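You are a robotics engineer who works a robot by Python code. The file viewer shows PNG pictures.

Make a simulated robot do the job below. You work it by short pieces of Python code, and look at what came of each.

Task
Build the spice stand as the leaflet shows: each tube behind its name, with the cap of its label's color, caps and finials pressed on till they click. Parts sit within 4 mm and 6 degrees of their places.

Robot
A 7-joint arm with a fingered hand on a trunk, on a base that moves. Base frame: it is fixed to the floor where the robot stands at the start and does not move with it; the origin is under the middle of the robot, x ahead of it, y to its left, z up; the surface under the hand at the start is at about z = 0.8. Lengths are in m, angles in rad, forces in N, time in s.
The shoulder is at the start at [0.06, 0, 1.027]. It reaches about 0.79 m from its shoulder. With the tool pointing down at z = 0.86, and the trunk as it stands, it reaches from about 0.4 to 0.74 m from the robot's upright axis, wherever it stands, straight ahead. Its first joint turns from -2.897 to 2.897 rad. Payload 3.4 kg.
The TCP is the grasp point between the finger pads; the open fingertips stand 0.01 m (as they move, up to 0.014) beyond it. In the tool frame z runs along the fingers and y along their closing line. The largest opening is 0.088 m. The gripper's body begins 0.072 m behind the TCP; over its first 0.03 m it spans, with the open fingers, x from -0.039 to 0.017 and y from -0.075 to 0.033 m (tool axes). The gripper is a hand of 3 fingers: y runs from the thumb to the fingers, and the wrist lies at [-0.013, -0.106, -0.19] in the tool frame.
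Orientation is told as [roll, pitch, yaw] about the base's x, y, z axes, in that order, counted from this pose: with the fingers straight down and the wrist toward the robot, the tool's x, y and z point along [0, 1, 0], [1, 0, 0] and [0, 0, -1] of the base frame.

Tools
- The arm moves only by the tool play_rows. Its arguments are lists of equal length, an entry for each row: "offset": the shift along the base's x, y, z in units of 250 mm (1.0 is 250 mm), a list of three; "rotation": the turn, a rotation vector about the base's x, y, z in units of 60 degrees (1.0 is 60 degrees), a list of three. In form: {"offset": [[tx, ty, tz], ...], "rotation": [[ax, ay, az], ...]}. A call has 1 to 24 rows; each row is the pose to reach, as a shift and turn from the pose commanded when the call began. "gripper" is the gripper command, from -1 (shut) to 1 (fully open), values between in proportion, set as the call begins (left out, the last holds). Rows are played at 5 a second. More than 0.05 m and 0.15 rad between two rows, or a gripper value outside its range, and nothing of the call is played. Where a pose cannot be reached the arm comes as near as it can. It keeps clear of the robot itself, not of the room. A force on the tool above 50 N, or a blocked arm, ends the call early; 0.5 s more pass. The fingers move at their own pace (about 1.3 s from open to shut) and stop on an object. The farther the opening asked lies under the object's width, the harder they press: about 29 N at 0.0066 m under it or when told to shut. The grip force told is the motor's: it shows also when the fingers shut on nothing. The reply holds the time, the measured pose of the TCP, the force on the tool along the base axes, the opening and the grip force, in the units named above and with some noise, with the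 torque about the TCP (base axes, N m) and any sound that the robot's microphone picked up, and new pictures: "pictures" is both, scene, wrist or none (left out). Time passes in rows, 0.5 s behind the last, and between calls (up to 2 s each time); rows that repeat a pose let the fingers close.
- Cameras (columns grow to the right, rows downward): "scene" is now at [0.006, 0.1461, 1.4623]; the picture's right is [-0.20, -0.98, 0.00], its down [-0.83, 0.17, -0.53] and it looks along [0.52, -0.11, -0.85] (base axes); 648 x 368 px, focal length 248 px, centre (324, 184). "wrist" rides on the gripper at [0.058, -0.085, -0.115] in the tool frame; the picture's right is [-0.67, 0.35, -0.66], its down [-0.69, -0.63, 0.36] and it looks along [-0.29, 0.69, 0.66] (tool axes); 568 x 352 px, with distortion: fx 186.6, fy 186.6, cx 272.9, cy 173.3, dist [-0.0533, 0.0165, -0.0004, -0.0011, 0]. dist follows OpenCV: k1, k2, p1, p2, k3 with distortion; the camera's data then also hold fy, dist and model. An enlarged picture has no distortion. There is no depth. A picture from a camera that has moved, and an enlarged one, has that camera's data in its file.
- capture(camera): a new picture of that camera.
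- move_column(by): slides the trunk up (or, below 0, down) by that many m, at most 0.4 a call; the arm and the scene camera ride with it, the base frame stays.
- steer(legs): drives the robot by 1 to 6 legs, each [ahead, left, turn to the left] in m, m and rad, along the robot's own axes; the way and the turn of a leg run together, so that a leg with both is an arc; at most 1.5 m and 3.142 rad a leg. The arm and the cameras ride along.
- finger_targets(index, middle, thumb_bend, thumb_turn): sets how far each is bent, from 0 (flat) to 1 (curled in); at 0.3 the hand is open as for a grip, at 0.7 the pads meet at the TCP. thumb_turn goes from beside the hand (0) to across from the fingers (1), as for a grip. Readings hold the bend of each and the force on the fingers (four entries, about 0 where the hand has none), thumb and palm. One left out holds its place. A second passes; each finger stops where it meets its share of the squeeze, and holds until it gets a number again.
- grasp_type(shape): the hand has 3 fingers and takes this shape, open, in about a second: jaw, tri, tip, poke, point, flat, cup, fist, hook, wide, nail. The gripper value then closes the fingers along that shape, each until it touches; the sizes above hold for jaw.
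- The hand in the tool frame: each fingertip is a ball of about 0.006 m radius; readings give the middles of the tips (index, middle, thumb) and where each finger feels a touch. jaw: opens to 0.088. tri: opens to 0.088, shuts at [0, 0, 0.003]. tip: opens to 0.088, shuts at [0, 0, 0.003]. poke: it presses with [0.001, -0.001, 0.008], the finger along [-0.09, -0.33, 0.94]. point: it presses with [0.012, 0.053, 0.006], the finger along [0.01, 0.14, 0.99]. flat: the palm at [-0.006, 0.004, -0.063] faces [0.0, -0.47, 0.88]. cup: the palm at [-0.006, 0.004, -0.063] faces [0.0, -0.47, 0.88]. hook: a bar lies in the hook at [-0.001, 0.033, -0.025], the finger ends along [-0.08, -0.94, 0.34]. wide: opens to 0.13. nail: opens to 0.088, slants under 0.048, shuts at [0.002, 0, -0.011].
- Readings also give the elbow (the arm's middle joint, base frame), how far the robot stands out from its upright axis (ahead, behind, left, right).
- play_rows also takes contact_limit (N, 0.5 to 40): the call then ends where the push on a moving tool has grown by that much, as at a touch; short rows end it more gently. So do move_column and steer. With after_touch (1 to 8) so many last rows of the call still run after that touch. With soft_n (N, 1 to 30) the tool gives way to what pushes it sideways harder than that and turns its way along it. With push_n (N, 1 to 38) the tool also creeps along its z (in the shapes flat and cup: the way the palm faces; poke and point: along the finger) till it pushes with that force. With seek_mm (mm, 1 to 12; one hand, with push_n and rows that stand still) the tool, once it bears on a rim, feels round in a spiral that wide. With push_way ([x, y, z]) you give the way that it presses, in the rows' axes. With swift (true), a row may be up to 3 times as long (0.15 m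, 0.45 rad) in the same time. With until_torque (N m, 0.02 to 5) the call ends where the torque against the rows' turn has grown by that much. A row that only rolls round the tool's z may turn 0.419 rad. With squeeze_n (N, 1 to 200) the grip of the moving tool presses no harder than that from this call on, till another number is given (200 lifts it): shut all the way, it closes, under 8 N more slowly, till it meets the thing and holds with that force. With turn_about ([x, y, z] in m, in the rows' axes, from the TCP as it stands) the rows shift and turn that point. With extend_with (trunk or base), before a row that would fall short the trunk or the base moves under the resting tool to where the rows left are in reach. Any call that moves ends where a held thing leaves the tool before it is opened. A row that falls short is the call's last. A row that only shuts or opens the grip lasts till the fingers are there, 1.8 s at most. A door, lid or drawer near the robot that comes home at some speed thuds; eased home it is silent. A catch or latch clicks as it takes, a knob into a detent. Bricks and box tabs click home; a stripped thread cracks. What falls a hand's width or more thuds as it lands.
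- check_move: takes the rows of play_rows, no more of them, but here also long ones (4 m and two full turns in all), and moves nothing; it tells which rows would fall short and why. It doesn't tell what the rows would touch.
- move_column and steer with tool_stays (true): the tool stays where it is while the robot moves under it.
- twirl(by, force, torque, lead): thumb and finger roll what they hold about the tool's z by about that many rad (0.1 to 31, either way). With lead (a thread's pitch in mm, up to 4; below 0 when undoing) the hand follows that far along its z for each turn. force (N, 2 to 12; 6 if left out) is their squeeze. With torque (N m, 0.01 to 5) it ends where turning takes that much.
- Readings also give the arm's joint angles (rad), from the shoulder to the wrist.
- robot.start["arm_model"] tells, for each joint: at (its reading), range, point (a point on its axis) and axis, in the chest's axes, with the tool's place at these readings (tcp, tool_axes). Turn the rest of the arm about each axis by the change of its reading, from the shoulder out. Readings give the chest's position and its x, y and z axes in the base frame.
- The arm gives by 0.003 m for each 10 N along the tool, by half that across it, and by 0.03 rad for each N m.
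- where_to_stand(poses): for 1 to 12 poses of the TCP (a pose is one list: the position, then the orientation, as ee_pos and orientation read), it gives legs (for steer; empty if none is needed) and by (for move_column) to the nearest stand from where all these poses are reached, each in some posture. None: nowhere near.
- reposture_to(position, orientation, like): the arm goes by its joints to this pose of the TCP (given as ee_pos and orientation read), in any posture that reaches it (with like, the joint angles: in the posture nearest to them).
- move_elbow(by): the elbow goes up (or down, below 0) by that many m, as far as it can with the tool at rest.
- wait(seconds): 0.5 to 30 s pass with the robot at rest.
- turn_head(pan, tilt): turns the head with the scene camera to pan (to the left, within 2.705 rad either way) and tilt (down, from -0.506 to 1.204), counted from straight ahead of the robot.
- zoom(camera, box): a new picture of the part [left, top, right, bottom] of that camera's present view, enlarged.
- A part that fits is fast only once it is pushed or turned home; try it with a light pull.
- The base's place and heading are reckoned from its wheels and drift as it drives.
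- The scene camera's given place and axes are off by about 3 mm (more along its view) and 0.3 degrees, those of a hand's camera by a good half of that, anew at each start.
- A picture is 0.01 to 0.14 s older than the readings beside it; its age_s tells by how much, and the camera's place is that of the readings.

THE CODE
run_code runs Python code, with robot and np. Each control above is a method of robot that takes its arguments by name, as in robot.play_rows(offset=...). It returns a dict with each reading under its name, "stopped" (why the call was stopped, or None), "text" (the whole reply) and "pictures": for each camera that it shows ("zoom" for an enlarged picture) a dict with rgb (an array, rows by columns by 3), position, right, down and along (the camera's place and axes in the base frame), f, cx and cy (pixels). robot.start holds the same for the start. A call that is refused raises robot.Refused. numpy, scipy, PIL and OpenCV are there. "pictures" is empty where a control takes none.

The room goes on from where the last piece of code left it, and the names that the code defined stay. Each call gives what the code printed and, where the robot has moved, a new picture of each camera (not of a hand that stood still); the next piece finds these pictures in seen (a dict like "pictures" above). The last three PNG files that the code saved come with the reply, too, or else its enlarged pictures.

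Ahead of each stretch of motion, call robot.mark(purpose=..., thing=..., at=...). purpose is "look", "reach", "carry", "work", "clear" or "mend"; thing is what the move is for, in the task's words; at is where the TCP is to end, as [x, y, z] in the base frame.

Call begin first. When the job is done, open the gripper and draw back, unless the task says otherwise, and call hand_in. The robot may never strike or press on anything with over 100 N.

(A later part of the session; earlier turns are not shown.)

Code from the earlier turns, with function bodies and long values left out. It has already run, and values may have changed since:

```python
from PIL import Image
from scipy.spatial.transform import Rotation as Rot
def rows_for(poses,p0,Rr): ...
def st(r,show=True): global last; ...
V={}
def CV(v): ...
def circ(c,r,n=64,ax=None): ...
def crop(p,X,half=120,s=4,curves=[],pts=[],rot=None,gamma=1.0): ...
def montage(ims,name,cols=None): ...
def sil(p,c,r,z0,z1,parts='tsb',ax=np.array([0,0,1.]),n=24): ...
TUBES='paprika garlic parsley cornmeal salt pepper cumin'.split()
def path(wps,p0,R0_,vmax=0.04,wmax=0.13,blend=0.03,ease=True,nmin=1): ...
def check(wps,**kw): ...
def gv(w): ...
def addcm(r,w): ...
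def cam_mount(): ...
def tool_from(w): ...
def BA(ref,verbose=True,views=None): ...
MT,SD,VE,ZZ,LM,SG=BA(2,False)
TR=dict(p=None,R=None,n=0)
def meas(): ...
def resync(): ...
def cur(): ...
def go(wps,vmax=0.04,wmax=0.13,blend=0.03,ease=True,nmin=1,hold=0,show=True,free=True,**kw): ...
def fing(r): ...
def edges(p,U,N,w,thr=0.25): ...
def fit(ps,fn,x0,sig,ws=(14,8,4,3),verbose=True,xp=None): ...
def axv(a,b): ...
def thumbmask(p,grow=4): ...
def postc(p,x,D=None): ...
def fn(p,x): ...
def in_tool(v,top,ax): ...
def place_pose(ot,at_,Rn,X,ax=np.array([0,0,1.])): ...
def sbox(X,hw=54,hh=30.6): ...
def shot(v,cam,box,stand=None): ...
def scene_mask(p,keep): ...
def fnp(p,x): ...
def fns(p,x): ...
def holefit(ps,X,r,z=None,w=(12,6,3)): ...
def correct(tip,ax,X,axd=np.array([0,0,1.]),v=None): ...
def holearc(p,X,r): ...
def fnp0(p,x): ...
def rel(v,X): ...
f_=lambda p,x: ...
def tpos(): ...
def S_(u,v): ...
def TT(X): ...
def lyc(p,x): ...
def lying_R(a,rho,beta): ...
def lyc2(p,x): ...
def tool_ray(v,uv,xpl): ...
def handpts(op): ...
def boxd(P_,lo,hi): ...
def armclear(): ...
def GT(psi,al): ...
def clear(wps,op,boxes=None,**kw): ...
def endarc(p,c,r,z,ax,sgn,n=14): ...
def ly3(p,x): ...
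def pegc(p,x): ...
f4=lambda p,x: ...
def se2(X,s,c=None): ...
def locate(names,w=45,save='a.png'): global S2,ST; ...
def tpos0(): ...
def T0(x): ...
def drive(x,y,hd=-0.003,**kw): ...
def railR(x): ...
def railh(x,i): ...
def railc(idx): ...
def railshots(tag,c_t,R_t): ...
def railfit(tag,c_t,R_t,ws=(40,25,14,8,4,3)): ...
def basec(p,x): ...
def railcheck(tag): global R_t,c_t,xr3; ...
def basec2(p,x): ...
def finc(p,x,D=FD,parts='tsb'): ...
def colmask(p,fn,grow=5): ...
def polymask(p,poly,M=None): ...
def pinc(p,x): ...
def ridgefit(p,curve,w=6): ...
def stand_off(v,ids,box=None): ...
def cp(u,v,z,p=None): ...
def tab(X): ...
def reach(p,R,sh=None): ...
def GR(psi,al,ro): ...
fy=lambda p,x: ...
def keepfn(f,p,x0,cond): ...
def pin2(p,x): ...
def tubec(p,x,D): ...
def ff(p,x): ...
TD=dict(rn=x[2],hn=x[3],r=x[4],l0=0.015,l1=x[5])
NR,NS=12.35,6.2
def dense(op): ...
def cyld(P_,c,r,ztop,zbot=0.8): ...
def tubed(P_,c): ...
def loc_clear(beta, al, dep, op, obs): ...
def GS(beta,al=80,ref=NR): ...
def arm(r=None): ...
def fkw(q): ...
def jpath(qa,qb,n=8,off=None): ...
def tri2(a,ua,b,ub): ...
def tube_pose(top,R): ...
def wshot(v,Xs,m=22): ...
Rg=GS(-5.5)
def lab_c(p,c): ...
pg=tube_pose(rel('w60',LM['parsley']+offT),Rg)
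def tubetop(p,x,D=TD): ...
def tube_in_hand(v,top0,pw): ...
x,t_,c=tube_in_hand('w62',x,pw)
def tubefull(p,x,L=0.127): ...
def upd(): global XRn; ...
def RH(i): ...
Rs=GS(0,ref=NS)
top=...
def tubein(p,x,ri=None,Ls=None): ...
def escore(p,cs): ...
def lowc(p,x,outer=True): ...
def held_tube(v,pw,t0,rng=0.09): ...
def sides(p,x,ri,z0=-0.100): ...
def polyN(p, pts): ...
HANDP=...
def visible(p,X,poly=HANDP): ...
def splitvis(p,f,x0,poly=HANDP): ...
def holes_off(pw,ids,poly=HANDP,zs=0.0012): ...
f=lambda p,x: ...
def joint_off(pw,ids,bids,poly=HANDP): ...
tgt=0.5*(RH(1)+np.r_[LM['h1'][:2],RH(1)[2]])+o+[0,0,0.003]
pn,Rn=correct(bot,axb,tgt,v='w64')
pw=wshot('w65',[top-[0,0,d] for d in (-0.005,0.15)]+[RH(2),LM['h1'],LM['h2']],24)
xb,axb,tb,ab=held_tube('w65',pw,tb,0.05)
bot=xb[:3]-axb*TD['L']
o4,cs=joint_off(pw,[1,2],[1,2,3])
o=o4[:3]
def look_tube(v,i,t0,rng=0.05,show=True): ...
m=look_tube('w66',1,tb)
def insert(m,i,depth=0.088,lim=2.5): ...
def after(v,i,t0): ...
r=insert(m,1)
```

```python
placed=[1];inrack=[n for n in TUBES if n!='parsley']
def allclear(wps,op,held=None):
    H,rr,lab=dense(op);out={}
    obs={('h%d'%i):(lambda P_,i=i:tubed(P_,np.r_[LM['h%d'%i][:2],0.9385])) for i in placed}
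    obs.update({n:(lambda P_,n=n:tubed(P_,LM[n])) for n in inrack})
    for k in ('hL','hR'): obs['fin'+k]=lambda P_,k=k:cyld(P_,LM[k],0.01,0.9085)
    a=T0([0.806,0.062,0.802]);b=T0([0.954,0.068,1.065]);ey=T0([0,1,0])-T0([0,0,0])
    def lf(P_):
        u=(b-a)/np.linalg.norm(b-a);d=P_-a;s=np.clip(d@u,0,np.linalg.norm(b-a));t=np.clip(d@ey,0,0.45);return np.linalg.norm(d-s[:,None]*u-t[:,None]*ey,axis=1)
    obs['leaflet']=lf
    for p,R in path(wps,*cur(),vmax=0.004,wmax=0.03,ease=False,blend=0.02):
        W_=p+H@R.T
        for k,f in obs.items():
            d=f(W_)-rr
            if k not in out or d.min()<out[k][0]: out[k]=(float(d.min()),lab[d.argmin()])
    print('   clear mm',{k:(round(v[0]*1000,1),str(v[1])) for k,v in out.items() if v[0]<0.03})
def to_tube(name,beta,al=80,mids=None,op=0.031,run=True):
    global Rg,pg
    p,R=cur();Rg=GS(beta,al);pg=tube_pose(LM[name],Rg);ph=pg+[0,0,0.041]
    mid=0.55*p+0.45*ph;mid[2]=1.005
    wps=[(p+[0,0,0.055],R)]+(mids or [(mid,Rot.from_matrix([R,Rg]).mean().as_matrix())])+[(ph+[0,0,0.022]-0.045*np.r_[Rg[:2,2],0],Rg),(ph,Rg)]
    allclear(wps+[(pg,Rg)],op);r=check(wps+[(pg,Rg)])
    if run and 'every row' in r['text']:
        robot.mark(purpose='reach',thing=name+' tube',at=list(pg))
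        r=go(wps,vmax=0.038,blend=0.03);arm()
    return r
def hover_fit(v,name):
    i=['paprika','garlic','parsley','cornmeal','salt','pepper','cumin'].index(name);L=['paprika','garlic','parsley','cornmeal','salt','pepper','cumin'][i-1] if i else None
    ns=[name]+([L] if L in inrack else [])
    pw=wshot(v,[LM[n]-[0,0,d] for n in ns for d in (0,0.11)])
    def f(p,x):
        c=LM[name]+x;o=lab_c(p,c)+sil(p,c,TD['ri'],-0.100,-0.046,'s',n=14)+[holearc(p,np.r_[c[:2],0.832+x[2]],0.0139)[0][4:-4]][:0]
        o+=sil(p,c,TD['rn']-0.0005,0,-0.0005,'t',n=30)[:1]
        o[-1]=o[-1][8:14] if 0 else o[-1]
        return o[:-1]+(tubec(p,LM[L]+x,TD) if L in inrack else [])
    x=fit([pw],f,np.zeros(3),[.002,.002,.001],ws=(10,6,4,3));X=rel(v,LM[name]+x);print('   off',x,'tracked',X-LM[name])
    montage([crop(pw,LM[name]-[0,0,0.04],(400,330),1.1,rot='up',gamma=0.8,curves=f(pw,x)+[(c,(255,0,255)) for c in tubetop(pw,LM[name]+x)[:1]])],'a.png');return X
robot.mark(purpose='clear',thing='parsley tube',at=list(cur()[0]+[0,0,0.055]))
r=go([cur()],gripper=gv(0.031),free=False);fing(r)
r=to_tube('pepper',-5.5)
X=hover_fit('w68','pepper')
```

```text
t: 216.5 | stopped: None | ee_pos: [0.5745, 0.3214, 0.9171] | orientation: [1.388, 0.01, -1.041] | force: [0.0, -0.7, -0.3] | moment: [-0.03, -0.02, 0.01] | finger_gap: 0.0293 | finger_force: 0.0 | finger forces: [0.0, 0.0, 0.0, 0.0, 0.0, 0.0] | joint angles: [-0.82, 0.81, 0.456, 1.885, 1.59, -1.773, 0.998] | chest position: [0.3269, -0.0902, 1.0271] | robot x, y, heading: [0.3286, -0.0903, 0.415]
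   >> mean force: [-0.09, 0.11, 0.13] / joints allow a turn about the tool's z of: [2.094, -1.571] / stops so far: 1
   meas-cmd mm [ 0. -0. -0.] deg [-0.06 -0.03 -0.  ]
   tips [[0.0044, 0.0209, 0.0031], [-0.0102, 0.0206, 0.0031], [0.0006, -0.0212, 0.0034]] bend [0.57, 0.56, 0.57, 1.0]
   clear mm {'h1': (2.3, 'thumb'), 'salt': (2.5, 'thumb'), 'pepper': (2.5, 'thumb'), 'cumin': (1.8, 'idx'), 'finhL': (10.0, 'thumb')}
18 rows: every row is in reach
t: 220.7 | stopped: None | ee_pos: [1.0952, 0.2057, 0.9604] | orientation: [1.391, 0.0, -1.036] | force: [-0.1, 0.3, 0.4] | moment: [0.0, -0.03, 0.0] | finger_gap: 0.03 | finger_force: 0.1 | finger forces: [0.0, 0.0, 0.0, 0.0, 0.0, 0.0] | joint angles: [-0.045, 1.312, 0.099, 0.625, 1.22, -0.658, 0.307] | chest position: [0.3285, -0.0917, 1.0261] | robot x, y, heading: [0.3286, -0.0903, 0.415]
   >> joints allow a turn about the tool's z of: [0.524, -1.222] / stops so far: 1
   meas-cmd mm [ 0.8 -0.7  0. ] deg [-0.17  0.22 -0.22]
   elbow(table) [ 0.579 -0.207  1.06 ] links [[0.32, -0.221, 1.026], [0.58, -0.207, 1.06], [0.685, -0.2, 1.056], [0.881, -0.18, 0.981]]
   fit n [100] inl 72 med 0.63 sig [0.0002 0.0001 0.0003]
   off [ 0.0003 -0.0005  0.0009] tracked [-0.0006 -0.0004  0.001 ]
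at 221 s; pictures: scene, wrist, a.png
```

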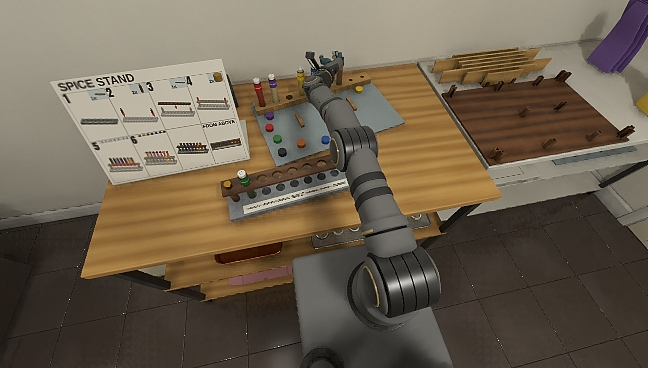

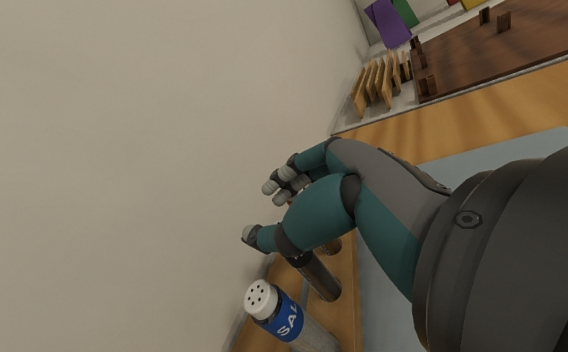

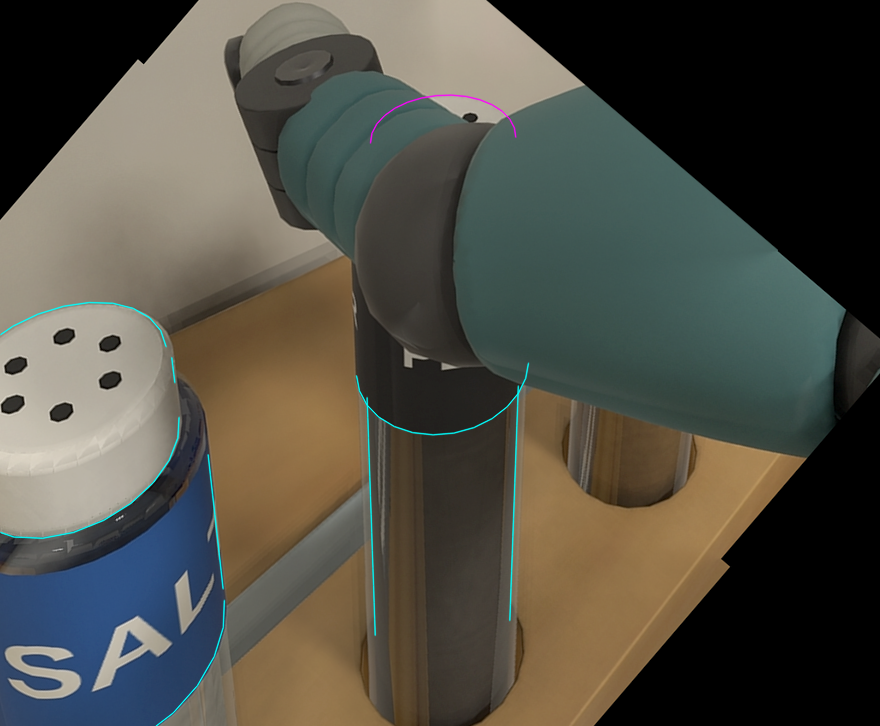

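```python
def down_grip(name,X,v,tol=0.0016):
    global t_
    pg=tube_pose(X,Rg)
    r=go([(pg+[0,0,0.028],Rg),(pg,Rg)],vmax=0.005,blend=0.004,contact_limit=3.0);arm()
    pw=wshot(v,[LM[name]-[0,0,d] for d in (-0.005,0.04)],30)
    x,t_,c=tube_in_hand(v,LM[name],pw)
    montage([crop(pw,LM[name]-[0,0,0.015],(200,170),1.8,rot='up',curves=tubetop(pw,x))],'a.png')
    e=c-[0,-0.0004,0.0026];e[0]=t_[0]-0.0203
    if r['stopped'] or abs(e[0])>0.003 or np.abs(e[1:]).max()>0.004: print('CHECK',e);return False
    if abs(e[2])>tol*0.75 or abs(e[1])>tol:
        p,R=cur();d=R@np.array([0,e[1],e[2]])*0.9;d[2]=0;r=go([(p+d,R)],show=False);t_=t_-R.T@d;print('   trimmed',d)
    r=go([cur()],gripper=-1,free=False);fing(r)
    return r['finger_force']>3 and 0.015<r['finger_gap']<0.027
def carry(name,i,beta,al=80,mid=None,run=True):
    global Rs
    if name in inrack: inrack.remove(name)
    Rs=GS(beta,al,ref=NS);ph=RH(i)+[0,0,0.006+TD['L']]-Rs@t_;p,R=cur()
    back=-np.r_[R[:2,2],0]
    m_=0.42*p+0.58*ph;m_[2]=1.035
    if mid is not None: m_=mid
    wps=[(p+[0,0,0.042],R),(p+0.05*back+[0,0,0.085],R),(m_,Rs),(ph+[0,0,0.014],Rs),(ph,Rs)]
    allclear(wps+[(ph-[0,0,0.09],Rs)],0.021);r=check(wps+[(ph-[0,0,0.094],Rs)])
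    if run and 'every row' in r['text']:
        robot.mark(purpose='carry',thing=name+' tube',at=list(ph-[0,0,0.091]))
        p0,R0=cur();ps=path(wps[:1],p0,R0,vmax=0.012,ease=False)[:-1]
        TRs=dict(TR);TR.update(p=ps[-1][0]);ps+=path(wps,*cur(),vmax=0.035,blend=0.025);TR.update(TRs)
        r=rows(ps);fing(r);arm()
    return r
def rows(ps,show=True,**kw):
    p0,Rr_=cur()
    while ps:
        chunk,ps=ps[:24],ps[24:]
        r=robot.play_rows(**rows_for(chunk,p0,Rr_),**kw);p0,Rr_=chunk[-1];st(r,show and (not ps or bool(r['stopped'])))
        if r['stopped']: break
    p,R=meas();e=p-p0;er=Rot.from_matrix(R@Rr_.T).as_rotvec();print('   meas-cmd mm',(e*1000).round(1),'deg',np.degrees(er).round(2))
    if r['stopped'] or np.linalg.norm(e)>0.004: TR.update(p=p,R=R,n=1)
    else:
        TR['n']+=1;g=max(1/TR['n'],0.3);TR.update(p=p0+g*e,R=Rot.from_rotvec(g*er).as_matrix()@Rr_)
    return r
ok=down_grip('pepper',X,'w69');print(ok)
if ok:
    r=carry('pepper',2,4)
    m=look_tube('w70',2,t_,0.08)
```

```text
t: 223.9 | stopped: None | ee_pos: [1.0948, 0.2066, 0.9201] | orientation: [1.392, 0.0, -1.036] | force: [-0.8, 0.6, -0.8] | moment: [-0.01, 0.02, -0.01] | finger_gap: 0.03 | finger_force: 0.0 | finger forces: [0.0, 0.0, 0.0, 0.0, 0.0, 0.1] | joint angles: [-0.056, 1.428, 0.086, 0.543, 1.183, -0.663, 0.365] | chest position: [0.3284, -0.0917, 1.0261] | robot x, y, heading: [0.3286, -0.0903, 0.415]
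   >> joints allow a turn about the tool's z of: [0.698, -0.873] / stops so far: 1
   meas-cmd mm [ 0.1  0.9 -0.1] deg [-0.13  0.15 -0.18]
   elbow(table) [ 0.583 -0.205  1.031] links [[0.32, -0.221, 1.026], [0.582, -0.204, 1.029], [0.686, -0.197, 1.022], [0.88, -0.178, 0.94]]
   fit n [50] inl 41 med 0.44 sig [0.0007 0.0001 0.0003]
   top [1.0955 0.2089 0.9403] tool [ 0.02   -0.0003 -0.0019] axis at x=0 [ 0.     -0.0004  0.0017]
t: 225.0 | stopped: None | ee_pos: [1.0947, 0.2068, 0.92] | orientation: [1.392, 0.0, -1.036] | force: [0.3, 1.0, -0.5] | moment: [-0.01, 0.02, -0.03] | finger_gap: 0.019 | finger_force: 6.2 | finger forces: [3.4, 1.9, 0.0, 0.0, 5.4, 0.0] | joint angles: [-0.056, 1.428, 0.086, 0.545, 1.183, -0.663, 0.365] | chest position: [0.3284, -0.0917, 1.0261] | robot x, y, heading: [0.3286, -0.0903, 0.415]
   >> mean force: [-0.2, -0.03, 0.2] / touch: [[0.0048, 0.0128, 0.0032], [-0.0093, 0.013, 0.0039], [0.0, -0.0121, 0.0016]] / joints allow a turn about the tool's z of: [0.698, -0.873] / stops so far: 1
   meas-cmd mm [-0.   0.8 -0.2] deg [-0.09  0.11 -0.11]
   tips [[0.005, 0.0173, 0.0049], [-0.0101, 0.0171, 0.0023], [0.0, -0.0161, 0.003]] bend [0.6, 0.6, 0.62, 1.0]
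True
   clear mm {'h1': (2.0, 'thumb'), 'salt': (5.9, 'thumb'), 'cumin': (5.8, 'idx')}
19 rows: every row is in reach
t: 230.5 | stopped: None | ee_pos: [0.5971, 0.2836, 1.0093] | orientation: [1.403, 0.001, -0.972] | force: [1.1, -0.3, -1.0] | moment: [0.0, -0.01, -0.01] | finger_gap: 0.0211 | finger_force: 6.5 | finger forces: [3.5, 2.4, 0.1, 0.0, 6.1, 0.1] | joint angles: [-0.696, 0.393, 0.499, 2.164, 1.593, -1.646, 0.853] | chest position: [0.3289, -0.0913, 1.0266] | robot x, y, heading: [0.3286, -0.0903, 0.415]
   >> touch: [[0.0049, 0.0123, 0.0018], [-0.0086, 0.0124, 0.0039], [-0.0008, -0.0117, 0.0022]] / joints allow a turn about the tool's z of: [2.443, -1.745] / stops so far: 1
   meas-cmd mm [-1.6 -0.4 -1.2] deg [ 0.25 -0.26  0.03]
   tips [[0.0054, 0.0168, 0.0033], [-0.0089, 0.0162, 0.0027], [0.0005, -0.0171, 0.0021]] bend [0.61, 0.61, 0.61, 1.0]
   elbow(table) [ 0.408 -0.123  1.256] links [[0.32, -0.221, 1.027], [0.408, -0.127, 1.256], [0.433, -0.044, 1.197], [0.454, 0.083, 1.029]]
   fit n [92] inl 79 med 0.42 sig [0.0007 0.0001 0.0003 0.0043 0.0013]
   tilt deg [-3.27 -2.97] top_t [ 0.0197  0.0002 -0.0036] ax_t [ 0.97    0.0096 -0.2428] axis at x=0 [0.     0.0013]
   fit n [114] inl 99 med 0.47 sig [0.0005 0.0002 0.0009 0.0003]
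   holes off [-0.0017  0.0003 -0.0017  0.0014] bottom-rail hole [0.0057 0.005  0.0065] bottom - base hole [0.0062 0.0047 0.0771]
at 231 s; pictures: scene, wrist, a.png
```

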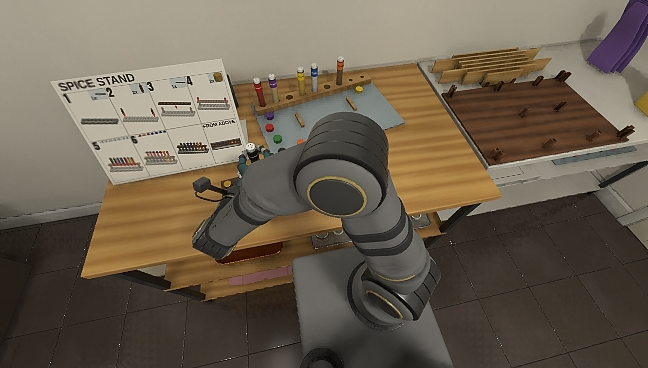

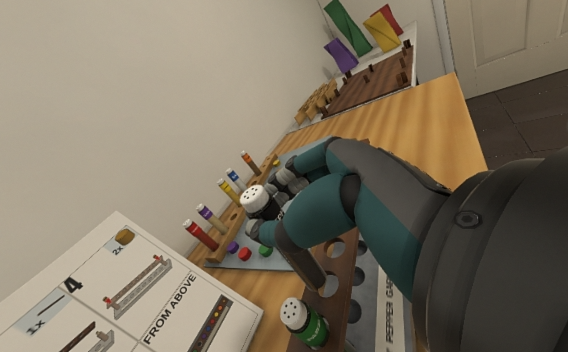

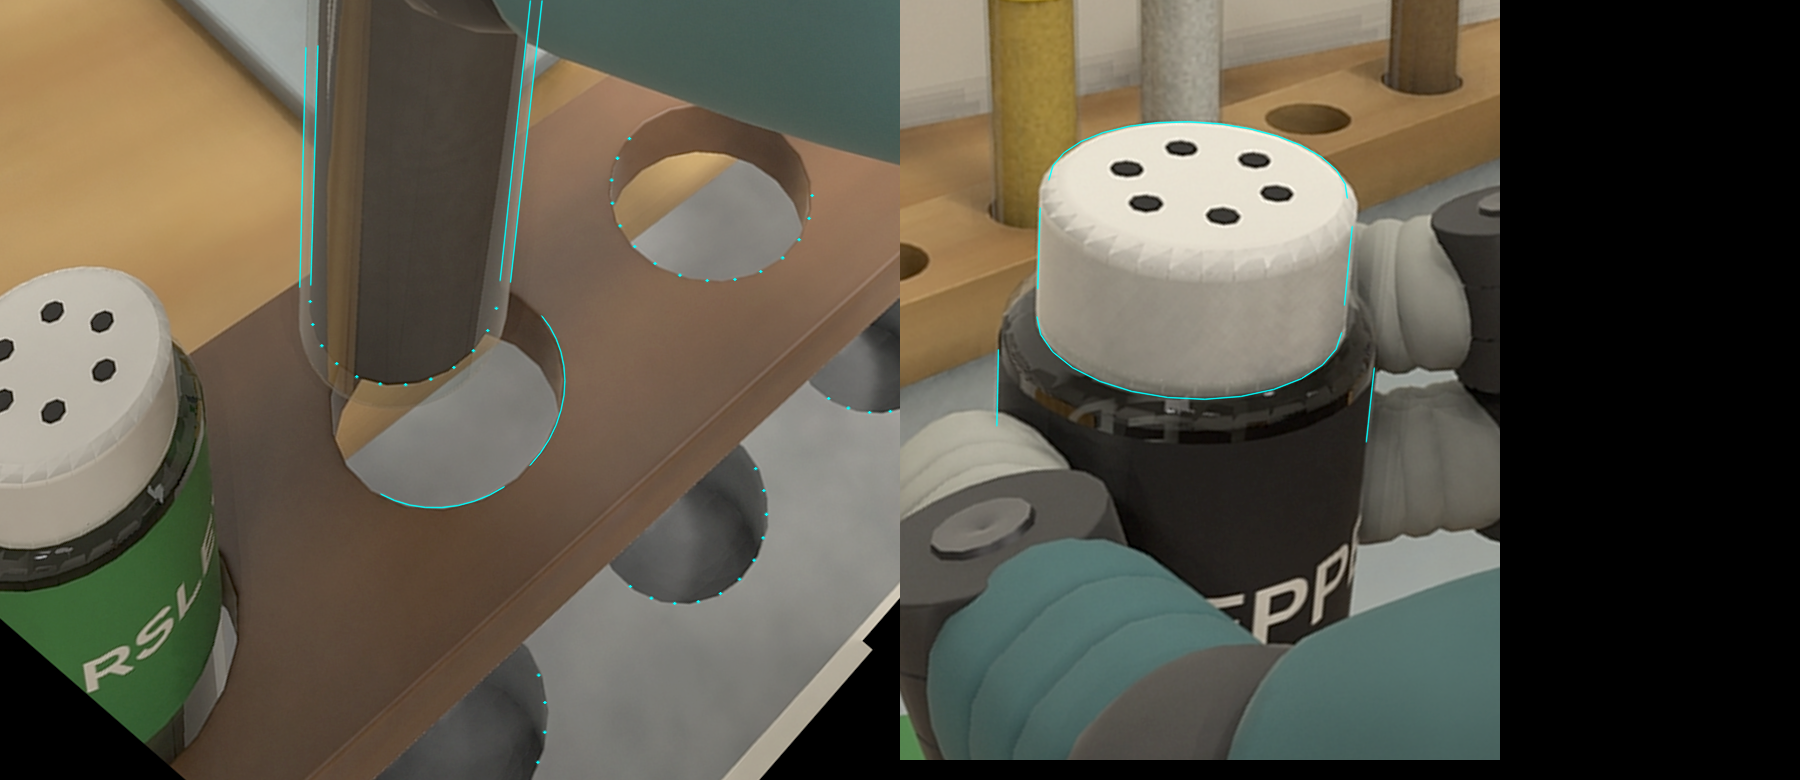

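```python
def align(m,i,h=0.0035):
    tgt=0.5*(RH(i)+np.r_[LM['h%d'%i][:2],RH(i)[2]])+m['o']+[0,0,h]
    pn,Rn=correct(m['bot'],m['ax'],tgt,v=m['v']);r=go([(pn,Rn)],nmin=3);fing(r);return r
r=align(m,2);m=look_tube('w71',2,m['t'],0.05)
```

```text
t: 231.6 | stopped: None | ee_pos: [0.5995, 0.2849, 1.0068] | orientation: [1.327, -0.007, -0.965] | force: [-0.3, -0.3, -0.1] | moment: [-0.01, 0.02, 0.02] | finger_gap: 0.0211 | finger_force: 6.0 | finger forces: [3.6, 2.5, 0.0, 0.1, 6.1, 0.0] | joint angles: [-0.674, 0.36, 0.513, 2.161, 1.628, -1.593, 0.764] | chest position: [0.3289, -0.0913, 1.0266] | robot x, y, heading: [0.3286, -0.0903, 0.415]
   >> touch: [[0.0052, 0.0125, 0.0014], [-0.0091, 0.0121, 0.0041], [0.0002, -0.0121, 0.002]] / joints allow a turn about the tool's z of: [2.618, -1.571] / stops so far: 1
   meas-cmd mm [ 0.5 -1.1 -0.3] deg [ 0.34 -0.1   0.38]
   tips [[0.0054, 0.0168, 0.0033], [-0.0089, 0.0162, 0.0027], [0.0005, -0.0171, 0.0021]] bend [0.61, 0.61, 0.61, 1.0]
   fit n [94] inl 78 med 0.41 sig [0.0007 0.0001 0.0004 0.0042 0.0013]
   tilt deg [-0.32 -0.46] top_t [ 0.0196  0.0002 -0.0039] ax_t [ 0.9679  0.0094 -0.251 ] axis at x=0 [-0.      0.0012]
   fit n [97] inl 93 med 0.33 sig [0.0004 0.0001 0.0006 0.0004]
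   holes off [-0.0015 -0.0018 -0.0007  0.0015] bottom-rail hole [0.0013 0.0009 0.0035] bottom - base hole [0.0017 0.0006 0.0741]
at 232 s; pictures: scene, wrist, a.png
```

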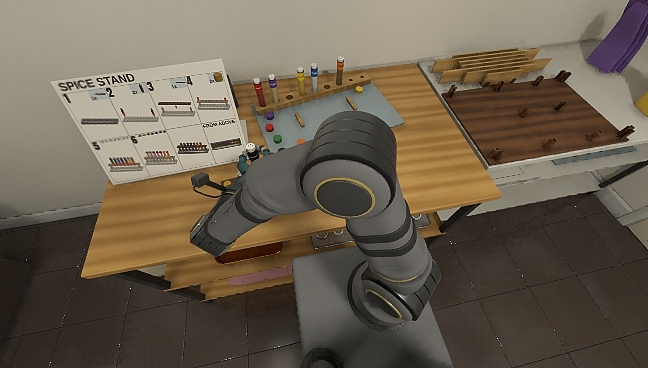

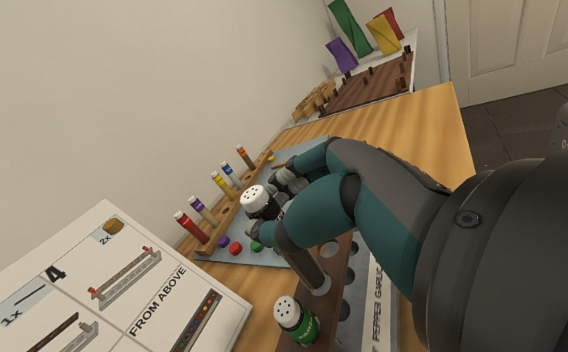

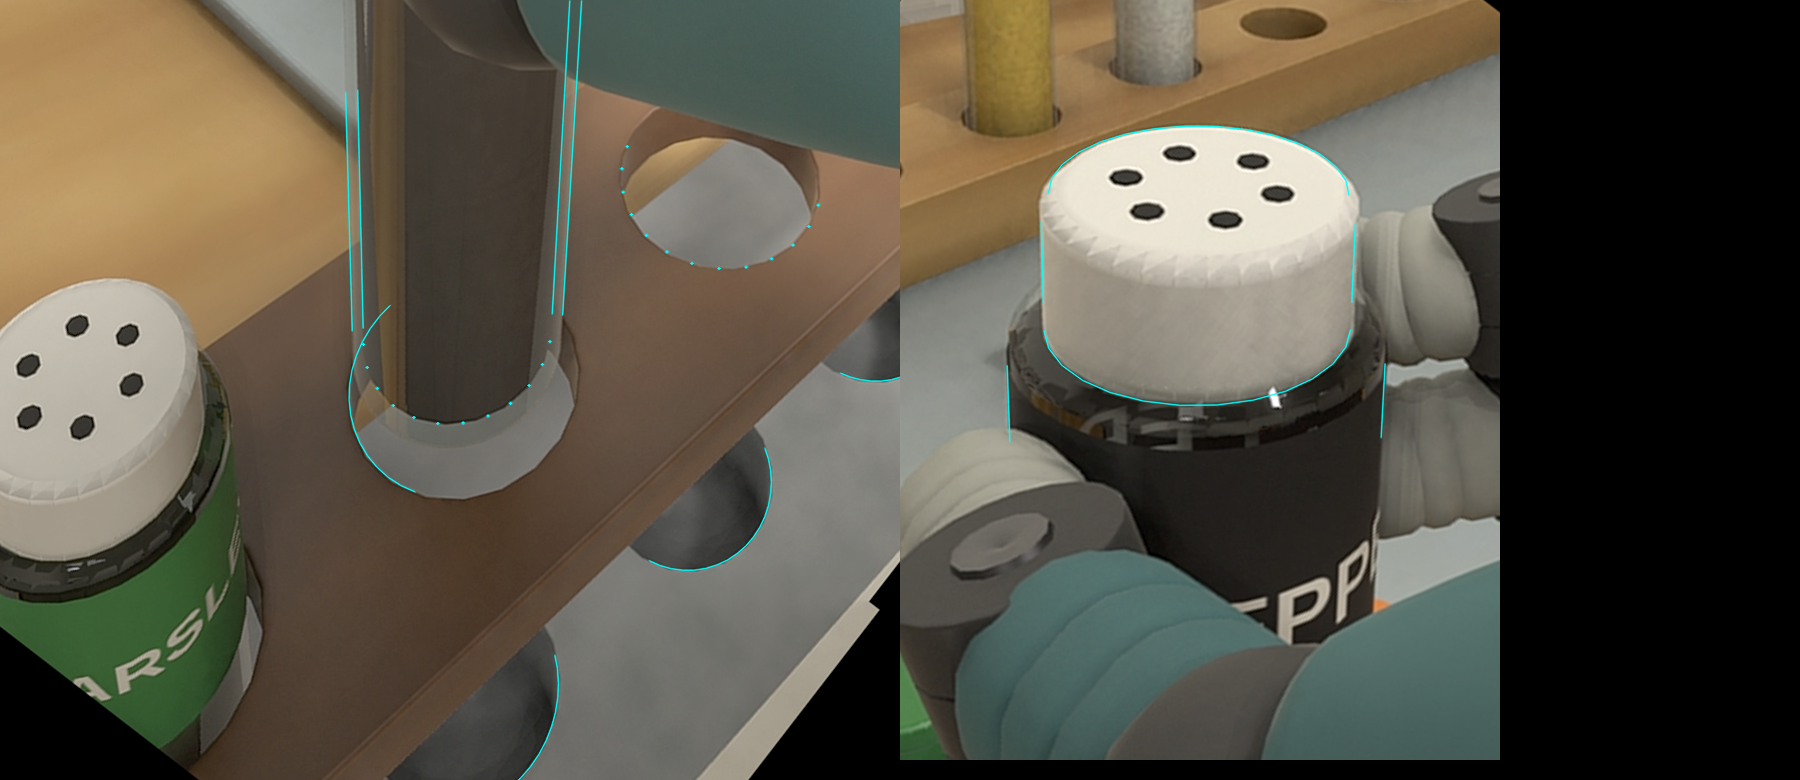

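```python
r=insert(m,2);xt=after('w72',2,m['t'])
```

```text
t: 235.6 | stopped: stopped in row 18: the force on the tool changed by as much as was asked; the commanded pose now lies on the row's line, as far along as the tool got | ee_pos: [0.5969, 0.2865, 0.9324] | orientation: [1.314, -0.013, -0.965] | force: [0.7, -0.1, -1.1] | moment: [0.03, -0.01, 0.0] | finger_gap: 0.0219 | finger_force: 6.2 | finger forces: [3.1, 2.9, 0.1, 0.0, 6.1, 0.1] | joint angles: [-0.724, 0.607, 0.457, 2.133, 1.555, -1.627, 0.955] | chest position: [0.3289, -0.0912, 1.0265] | robot x, y, heading: [0.3286, -0.0903, 0.415]
   >> touch: [[0.005, 0.0119, 0.0014], [-0.0092, 0.0115, 0.0038], [0.0009, -0.013, 0.0016]] / joints allow a turn about the tool's z of: [1.92, -1.047] / stops so far: 1 / stopped in row 18: the force on the tool changed by as much as was asked; the commanded pose now lies on the row's line, as far along as the tool got
   meas-cmd mm [-0.4  1.3 17. ] deg [-0.03 -0.01  0.34]
   tips [[0.0054, 0.0168, 0.0033], [-0.0093, 0.0155, 0.0012], [0.0022, -0.0171, 0.0025]] bend [0.61, 0.62, 0.6, 1.0]
   bottom below rail top mm 71.0
   top [0.5968 0.287  0.9535] top - hole [-0.0021  0.0011  0.1309] in tool [ 0.0201 -0.     -0.0048]
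at 236 s; pictures: scene, wrist, a.png
```

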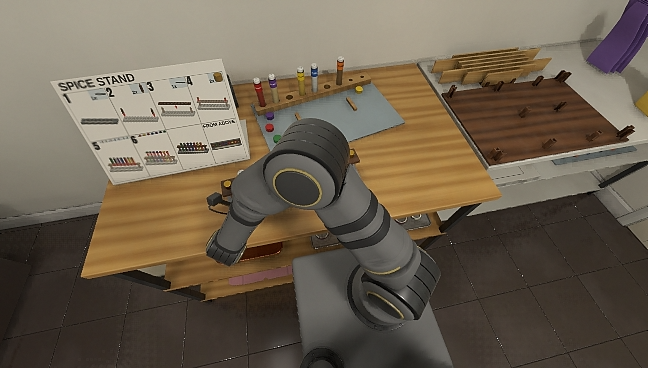

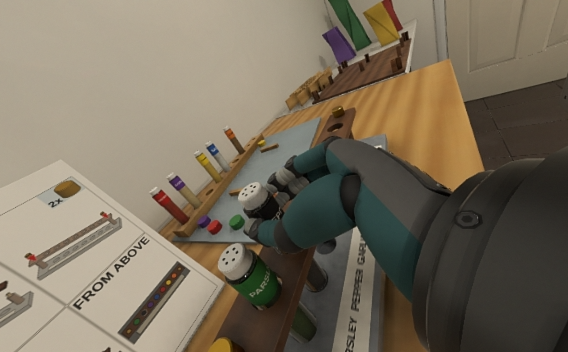

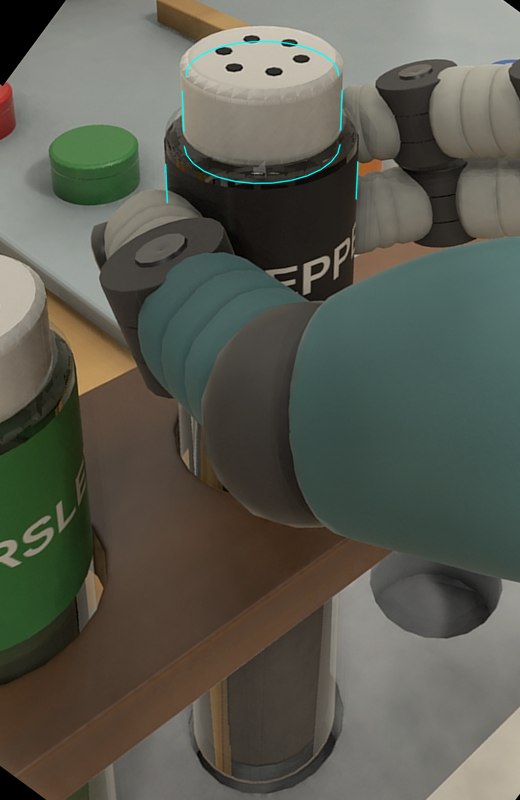

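```python
def rim_fit(v,i,t0):
    pw=CV(v);pt,Rt_=tool_from(V[v]);up=Rt_.T@np.array([0,0,1.])
    xs=[fit([pw],tubetop,pt+Rt_@(t0+up*d),[.002,.002,.002],ws=(12,8,4),verbose=False) for d in (0,0.002,0.004)]
    xt=max(xs,key=lambda x:escore(pw,tubetop(pw,x)))
    H=LM['h%d'%i];fh=lambda p,x:holearc(p,np.r_[x,H[2]],0.0134)
    xh=fit([pw],fh,H[:2]+[-0.001,0],[.003,.003],ws=(8,5,3))
    def fb(p,x):
        c=np.r_[x,xt[2]-TD['Ls']];ax=xt-c;ax/=np.linalg.norm(ax);return sil(p,c,TD['ri'],0.003,0.02,'s',ax,10)+sil(p,c,TD['ri'],0,0,'b',ax,24)
    best=max((escore(pw,fb(pw,xh+[a,b])),a,b) for a in np.arange(-0.005,0.005,0.0005) for b in np.arange(-0.005,0.005,0.0005))
    xb=fit([pw],fb,xh+best[1:],[.003,.003],ws=(4,3,3))
    print('   top',xt,'hole',xh-H[:2],'bottom-hole',xb-xh,'top-hole',xt[:2]-xh,'bottom z',xt[2]-TD['L'])
    montage([crop(pw,H+[0,0,0.005],(130,110),4,rot='up',gamma=0.6,curves=fh(pw,xh)+fb(pw,xb))],'a.png');return xt,xb,xh
xt,xb,xh=rim_fit('w72',2,m['t'])
```

```text
fit n [40] inl 33 med 0.32 sig [0.0001 0.0001]
   fit n [37] inl 21 med 0.52 sig [0.0002 0.0001]
   top [0.597  0.287  0.9557] hole [-0.0011  0.0001] bottom-hole [-0.0043  0.0011] top-hole [-0.0008  0.001 ] bottom z 0.8247356486129055
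at 236 s; pictures: a.png
```

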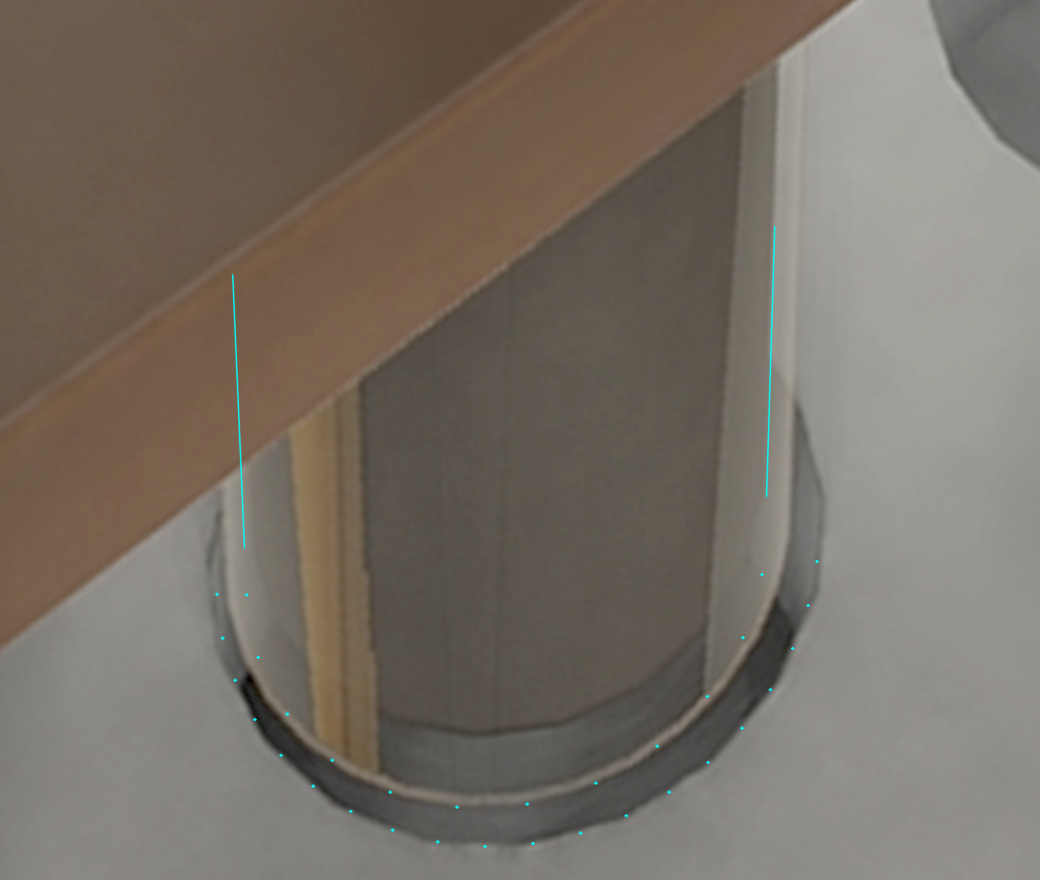

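```python
def nudge(xt,dbot,dtop,v,down=0.0185):
    bot=xt-[0,0,TD['L']];axd=np.array([0,0,1.])+(np.r_[dtop,0]-np.r_[dbot,0])/TD['L'];axd/=np.linalg.norm(axd)
    pn,Rn=correct(bot,np.array([0,0,1.]),bot+np.r_[dbot,0.0004],axd=axd,v=v)
    r=go([(pn,Rn),(pn-[0,0,0.001],Rn),(pn-[0,0,down],Rn)],vmax=0.004,wmax=0.01,blend=0.001,ease=False,contact_limit=2.5);fing(r);print('   went down',round((pn[2]-cur()[0][2])*1000,1));return r
pw=CV('w72');vd=(np.r_[xh,0]-pw['position'])[:2];vd/=np.linalg.norm(vd);lat=np.array([-vd[1],vd[0]]);print(vd)
r=nudge(xt,-0.0017*vd-0.0003*lat,np.array([0.0002,-0.0005]),'w72')
t2=in_tool('w72',xt,np.array([0,0,1.]))[0];xt=after('w73',2,t2)
```

```text
[ 0.993  -0.1179]
t: 237.4 | stopped: None | ee_pos: [0.596, 0.2862, 0.9158] | orientation: [1.305, 0.0, -0.963] | force: [0.0, -0.4, 0.2] | moment: [0.02, -0.03, 0.02] | finger_gap: 0.0219 | finger_force: 5.9 | finger forces: [3.0, 3.2, 0.1, 0.1, 6.0, 0.1] | joint angles: [-0.731, 0.656, 0.449, 2.124, 1.546, -1.621, 0.995] | chest position: [0.3289, -0.0912, 1.0266] | robot x, y, heading: [0.3286, -0.0903, 0.415]
   >> touch: [[0.0046, 0.0118, 0.0013], [-0.0093, 0.0125, 0.0025], [0.002, -0.0128, 0.0027]] / joints allow a turn about the tool's z of: [1.745, -1.047] / stops so far: 1
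   meas-cmd mm [-0.4 -0.   1.2] deg [ 0.16 -0.01  0.06]
   tips [[0.0054, 0.0168, 0.0033], [-0.0089, 0.0159, 0.0027], [0.0007, -0.0171, 0.0018]] bend [0.61, 0.61, 0.6, 1.0]
   went down 17.9
   top [0.5968 0.2864 0.9384] top - hole [-0.0021  0.0005  0.1158] in tool [ 0.022  -0.0002 -0.0054]
at 237 s; pictures: scene, wrist, a.png
```

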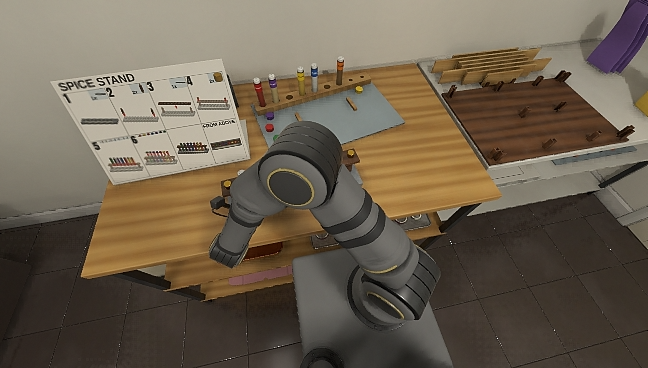

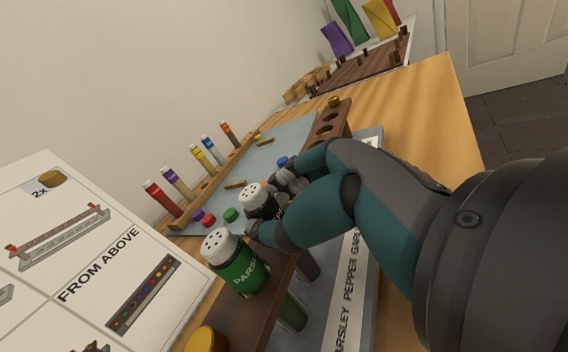

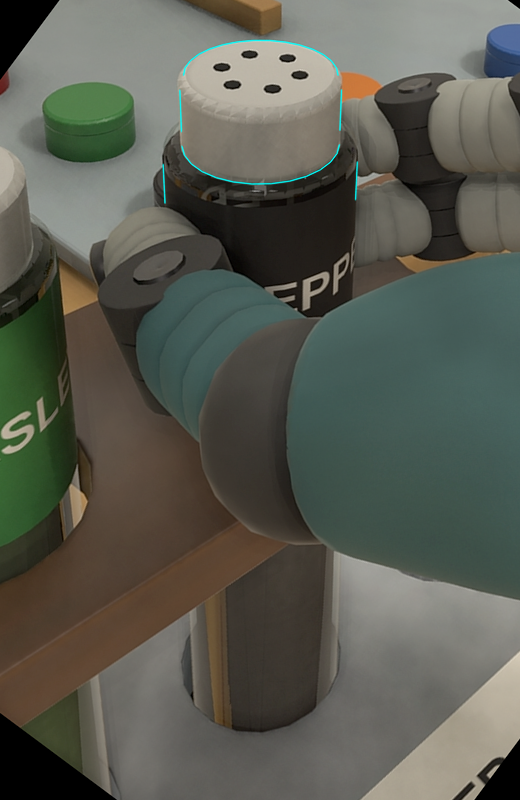

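```python
placed.append(2)
robot.mark(purpose='clear',thing='pepper tube',at=list(cur()[0]+[0,0,0.055]))
r=go([cur()],gripper=gv(0.0295),free=False);fing(r)
r=to_tube('garlic',11,84,run=False)
```

```text
t: 238.6 | stopped: None | ee_pos: [0.596, 0.2861, 0.9157] | orientation: [1.303, 0.002, -0.965] | force: [0.4, 0.4, -0.5] | moment: [-0.01, 0.01, 0.02] | finger_gap: 0.029 | finger_force: 0.0 | finger forces: [0.1, 0.0, 0.0, 0.0, 0.0, 0.0] | joint angles: [-0.73, 0.656, 0.449, 2.124, 1.546, -1.62, 0.995] | chest position: [0.3289, -0.0912, 1.0266] | robot x, y, heading: [0.3286, -0.0903, 0.415]
   >> mean force: [0.19, 0.09, 0.15] / joints allow a turn about the tool's z of: [1.745, -1.047] / stops so far: 1
   meas-cmd mm [-0.2 -0.1  0.5] deg [ 0.1   0.1  -0.04]
   tips [[0.0054, 0.0199, 0.003], [-0.0088, 0.0199, 0.003], [0.0014, -0.0214, 0.0032]] bend [0.57, 0.58, 0.57, 1.0]
   clear mm {'h1': (-2.9, 'thumb'), 'h2': (2.1, 'idx'), 'paprika': (9.9, 'thumb'), 'garlic': (2.5, 'thumb')}
14 rows: every row is in reach
at 239 s; pictures: scene, wrist
```

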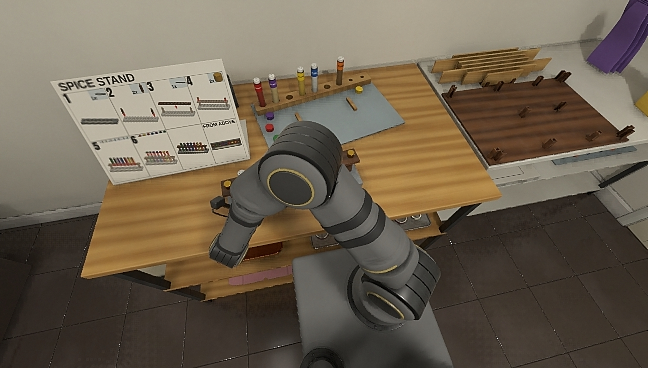

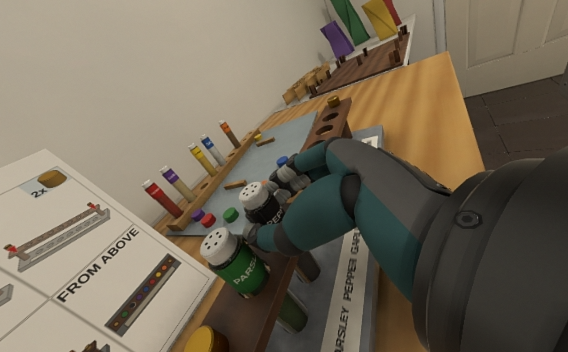

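```python
def to_tube(name,beta,al=80,mids=None,op=0.031,run=True,zmid=1.005):
    global Rg,pg
    p,R=cur();Rg=GS(beta,al);pg=tube_pose(LM[name],Rg);ph=pg+[0,0,0.041];back=-np.r_[R[:2,2],0]
    mid=0.55*p+0.45*ph;mid[2]=zmid
    wps=[(p+[0,0,0.03]+0.006*back,R),(p+[0,0,0.06]+0.006*back,R)]+(mids or [(mid,Rot.from_matrix([R,Rg]).mean().as_matrix())])+[(ph+[0,0,0.022]-0.045*np.r_[Rg[:2,2],0],Rg),(ph,Rg)]
    allclear(wps+[(pg,Rg)],op);r=check(wps+[(pg,Rg)])
    if run and 'every row' in r['text']:
        robot.mark(purpose='reach',thing=name+' tube',at=list(pg))
        r=go(wps,vmax=0.038,blend=0.025);arm()
    return r
r=to_tube('garlic',11,84,op=0.029)
X=hover_fit('w74','garlic')
ps_=shot('s74','scene',sbox(RH(2)));Image.fromarray(ps_['rgb']).save('b.png')
```

```text
clear mm {'h1': (-1.7, 'thumb'), 'h2': (1.0, 'idx'), 'paprika': (10.6, 'thumb'), 'garlic': (1.5, 'thumb')}
14 rows: every row is in reach
t: 242.4 | stopped: None | ee_pos: [0.9712, 0.3774, 0.9588] | orientation: [1.468, 0.001, -0.75] | force: [0.5, 0.3, 0.4] | moment: [0.03, -0.02, -0.01] | finger_gap: 0.0291 | finger_force: 0.1 | finger forces: [0.1, 0.0, 0.0, 0.0, 0.0, 0.0] | joint angles: [-0.291, 1.161, 0.14, 0.967, 0.925, -0.782, 0.656] | chest position: [0.3282, -0.0907, 1.0277] | robot x, y, heading: [0.3286, -0.0903, 0.415]
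   >> joints allow a turn about the tool's z of: [2.094, -2.094] / stops so far: 1
   meas-cmd mm [ 0.6  1.3 -0.3] deg [ 0.06 -0.01 -0.38]
   elbow(table) [ 0.561 -0.142  1.099] links [[0.32, -0.22, 1.028], [0.561, -0.144, 1.101], [0.656, -0.107, 1.078], [0.821, -0.033, 0.967]]
   fit n [69] inl 50 med 0.8 sig [0.0002 0.0001 0.0003]
   off [ 0.0007 -0.0006 -0.0007] tracked [-0.0003 -0.0006 -0.0017]
at 242 s; pictures: scene, wrist, a.png, b.png
```

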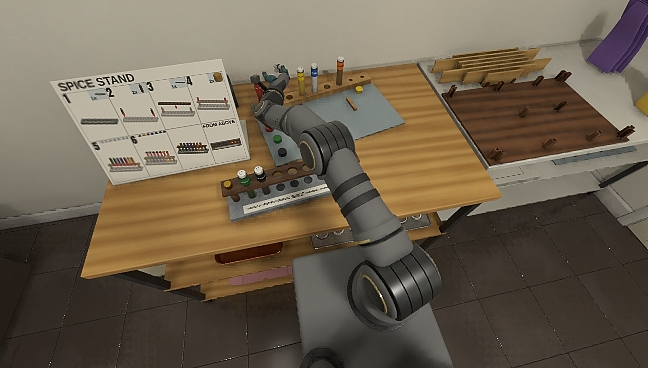

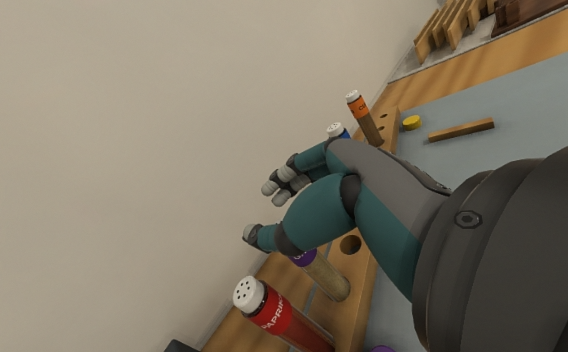

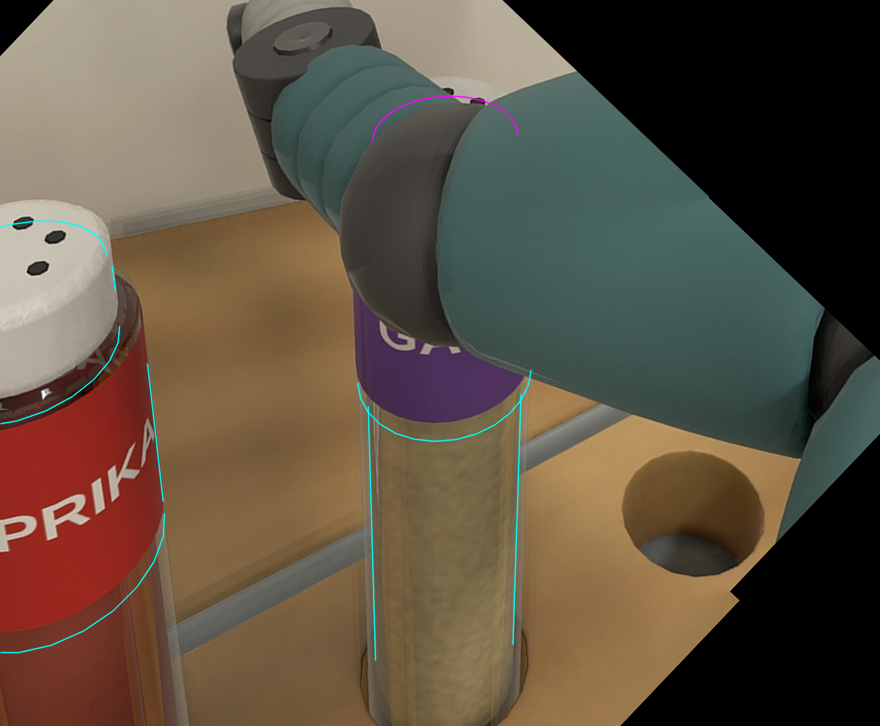

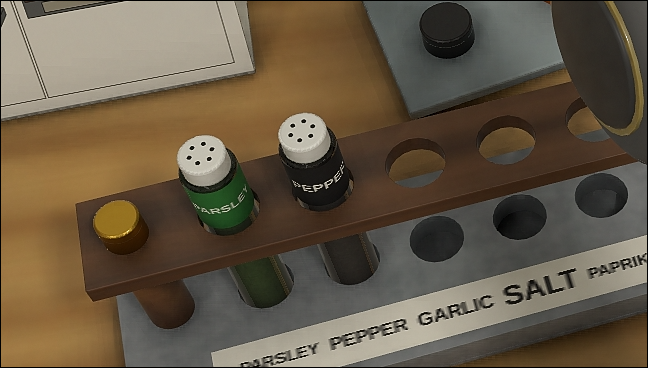

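```python
ORD=['paprika','garlic','parsley','cornmeal','salt','pepper','cumin']
def hover_fit(v,name,new=True):
    i=ORD.index(name);L=ORD[i-1] if i else None
    ns=[name]+([L] if L in inrack else [])
    pw=wshot(v,[LM[n]-[0,0,d] for n in ns for d in (0,0.11)]) if new else CV(v)
    def f(p,x):
        c=LM[name]+x;o=lab_c(p,c)+sil(p,c,TD['ri'],-0.100,-0.046,'s',n=14)+sil(p,c,TD['r'],-0.104,-0.046,'s',n=8)+[sil(p,np.r_[c[:2],0.832+x[2]],0.0139,0,0,'b',n=24)[0]]
        return o+(tubec(p,LM[L]+x,TD) if L in inrack else [])
    g=np.arange(-0.004,0.0041,0.001);best=max((escore(pw,f(pw,np.array([a,b,c])))-2e5*(a*a+b*b+c*c),a,b,c) for a in g for b in np.arange(-0.003,0.0031,0.0005) for c in g)
    x=fit([pw],f,np.array(best[1:]),[.002,.002,.0015],ws=(6,4,3),xp=np.zeros(3));X=rel(v,LM[name]+x);print('   off',x,'tracked',X-LM[name],'view-tracked',tool_from(V[v])[0]-cur()[0])
    montage([crop(pw,LM[name]-[0,0,0.05],(400,350),1.1,rot='up',gamma=0.8,curves=f(pw,x)+[(c,(255,0,255)) for c in tubetop(pw,LM[name]+x)[:1]])],'a.png');return X
X=hover_fit('w74','garlic',False)
```

```text
fit n [135] inl 102 med 0.66 sig [0.0002 0.0001 0.0003]
   off [ 0.0009 -0.0006  0.0024] tracked [-0.0001 -0.0006  0.0014] view-tracked [0.0009 0.     0.001 ]
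at 242 s; pictures: a.png
```

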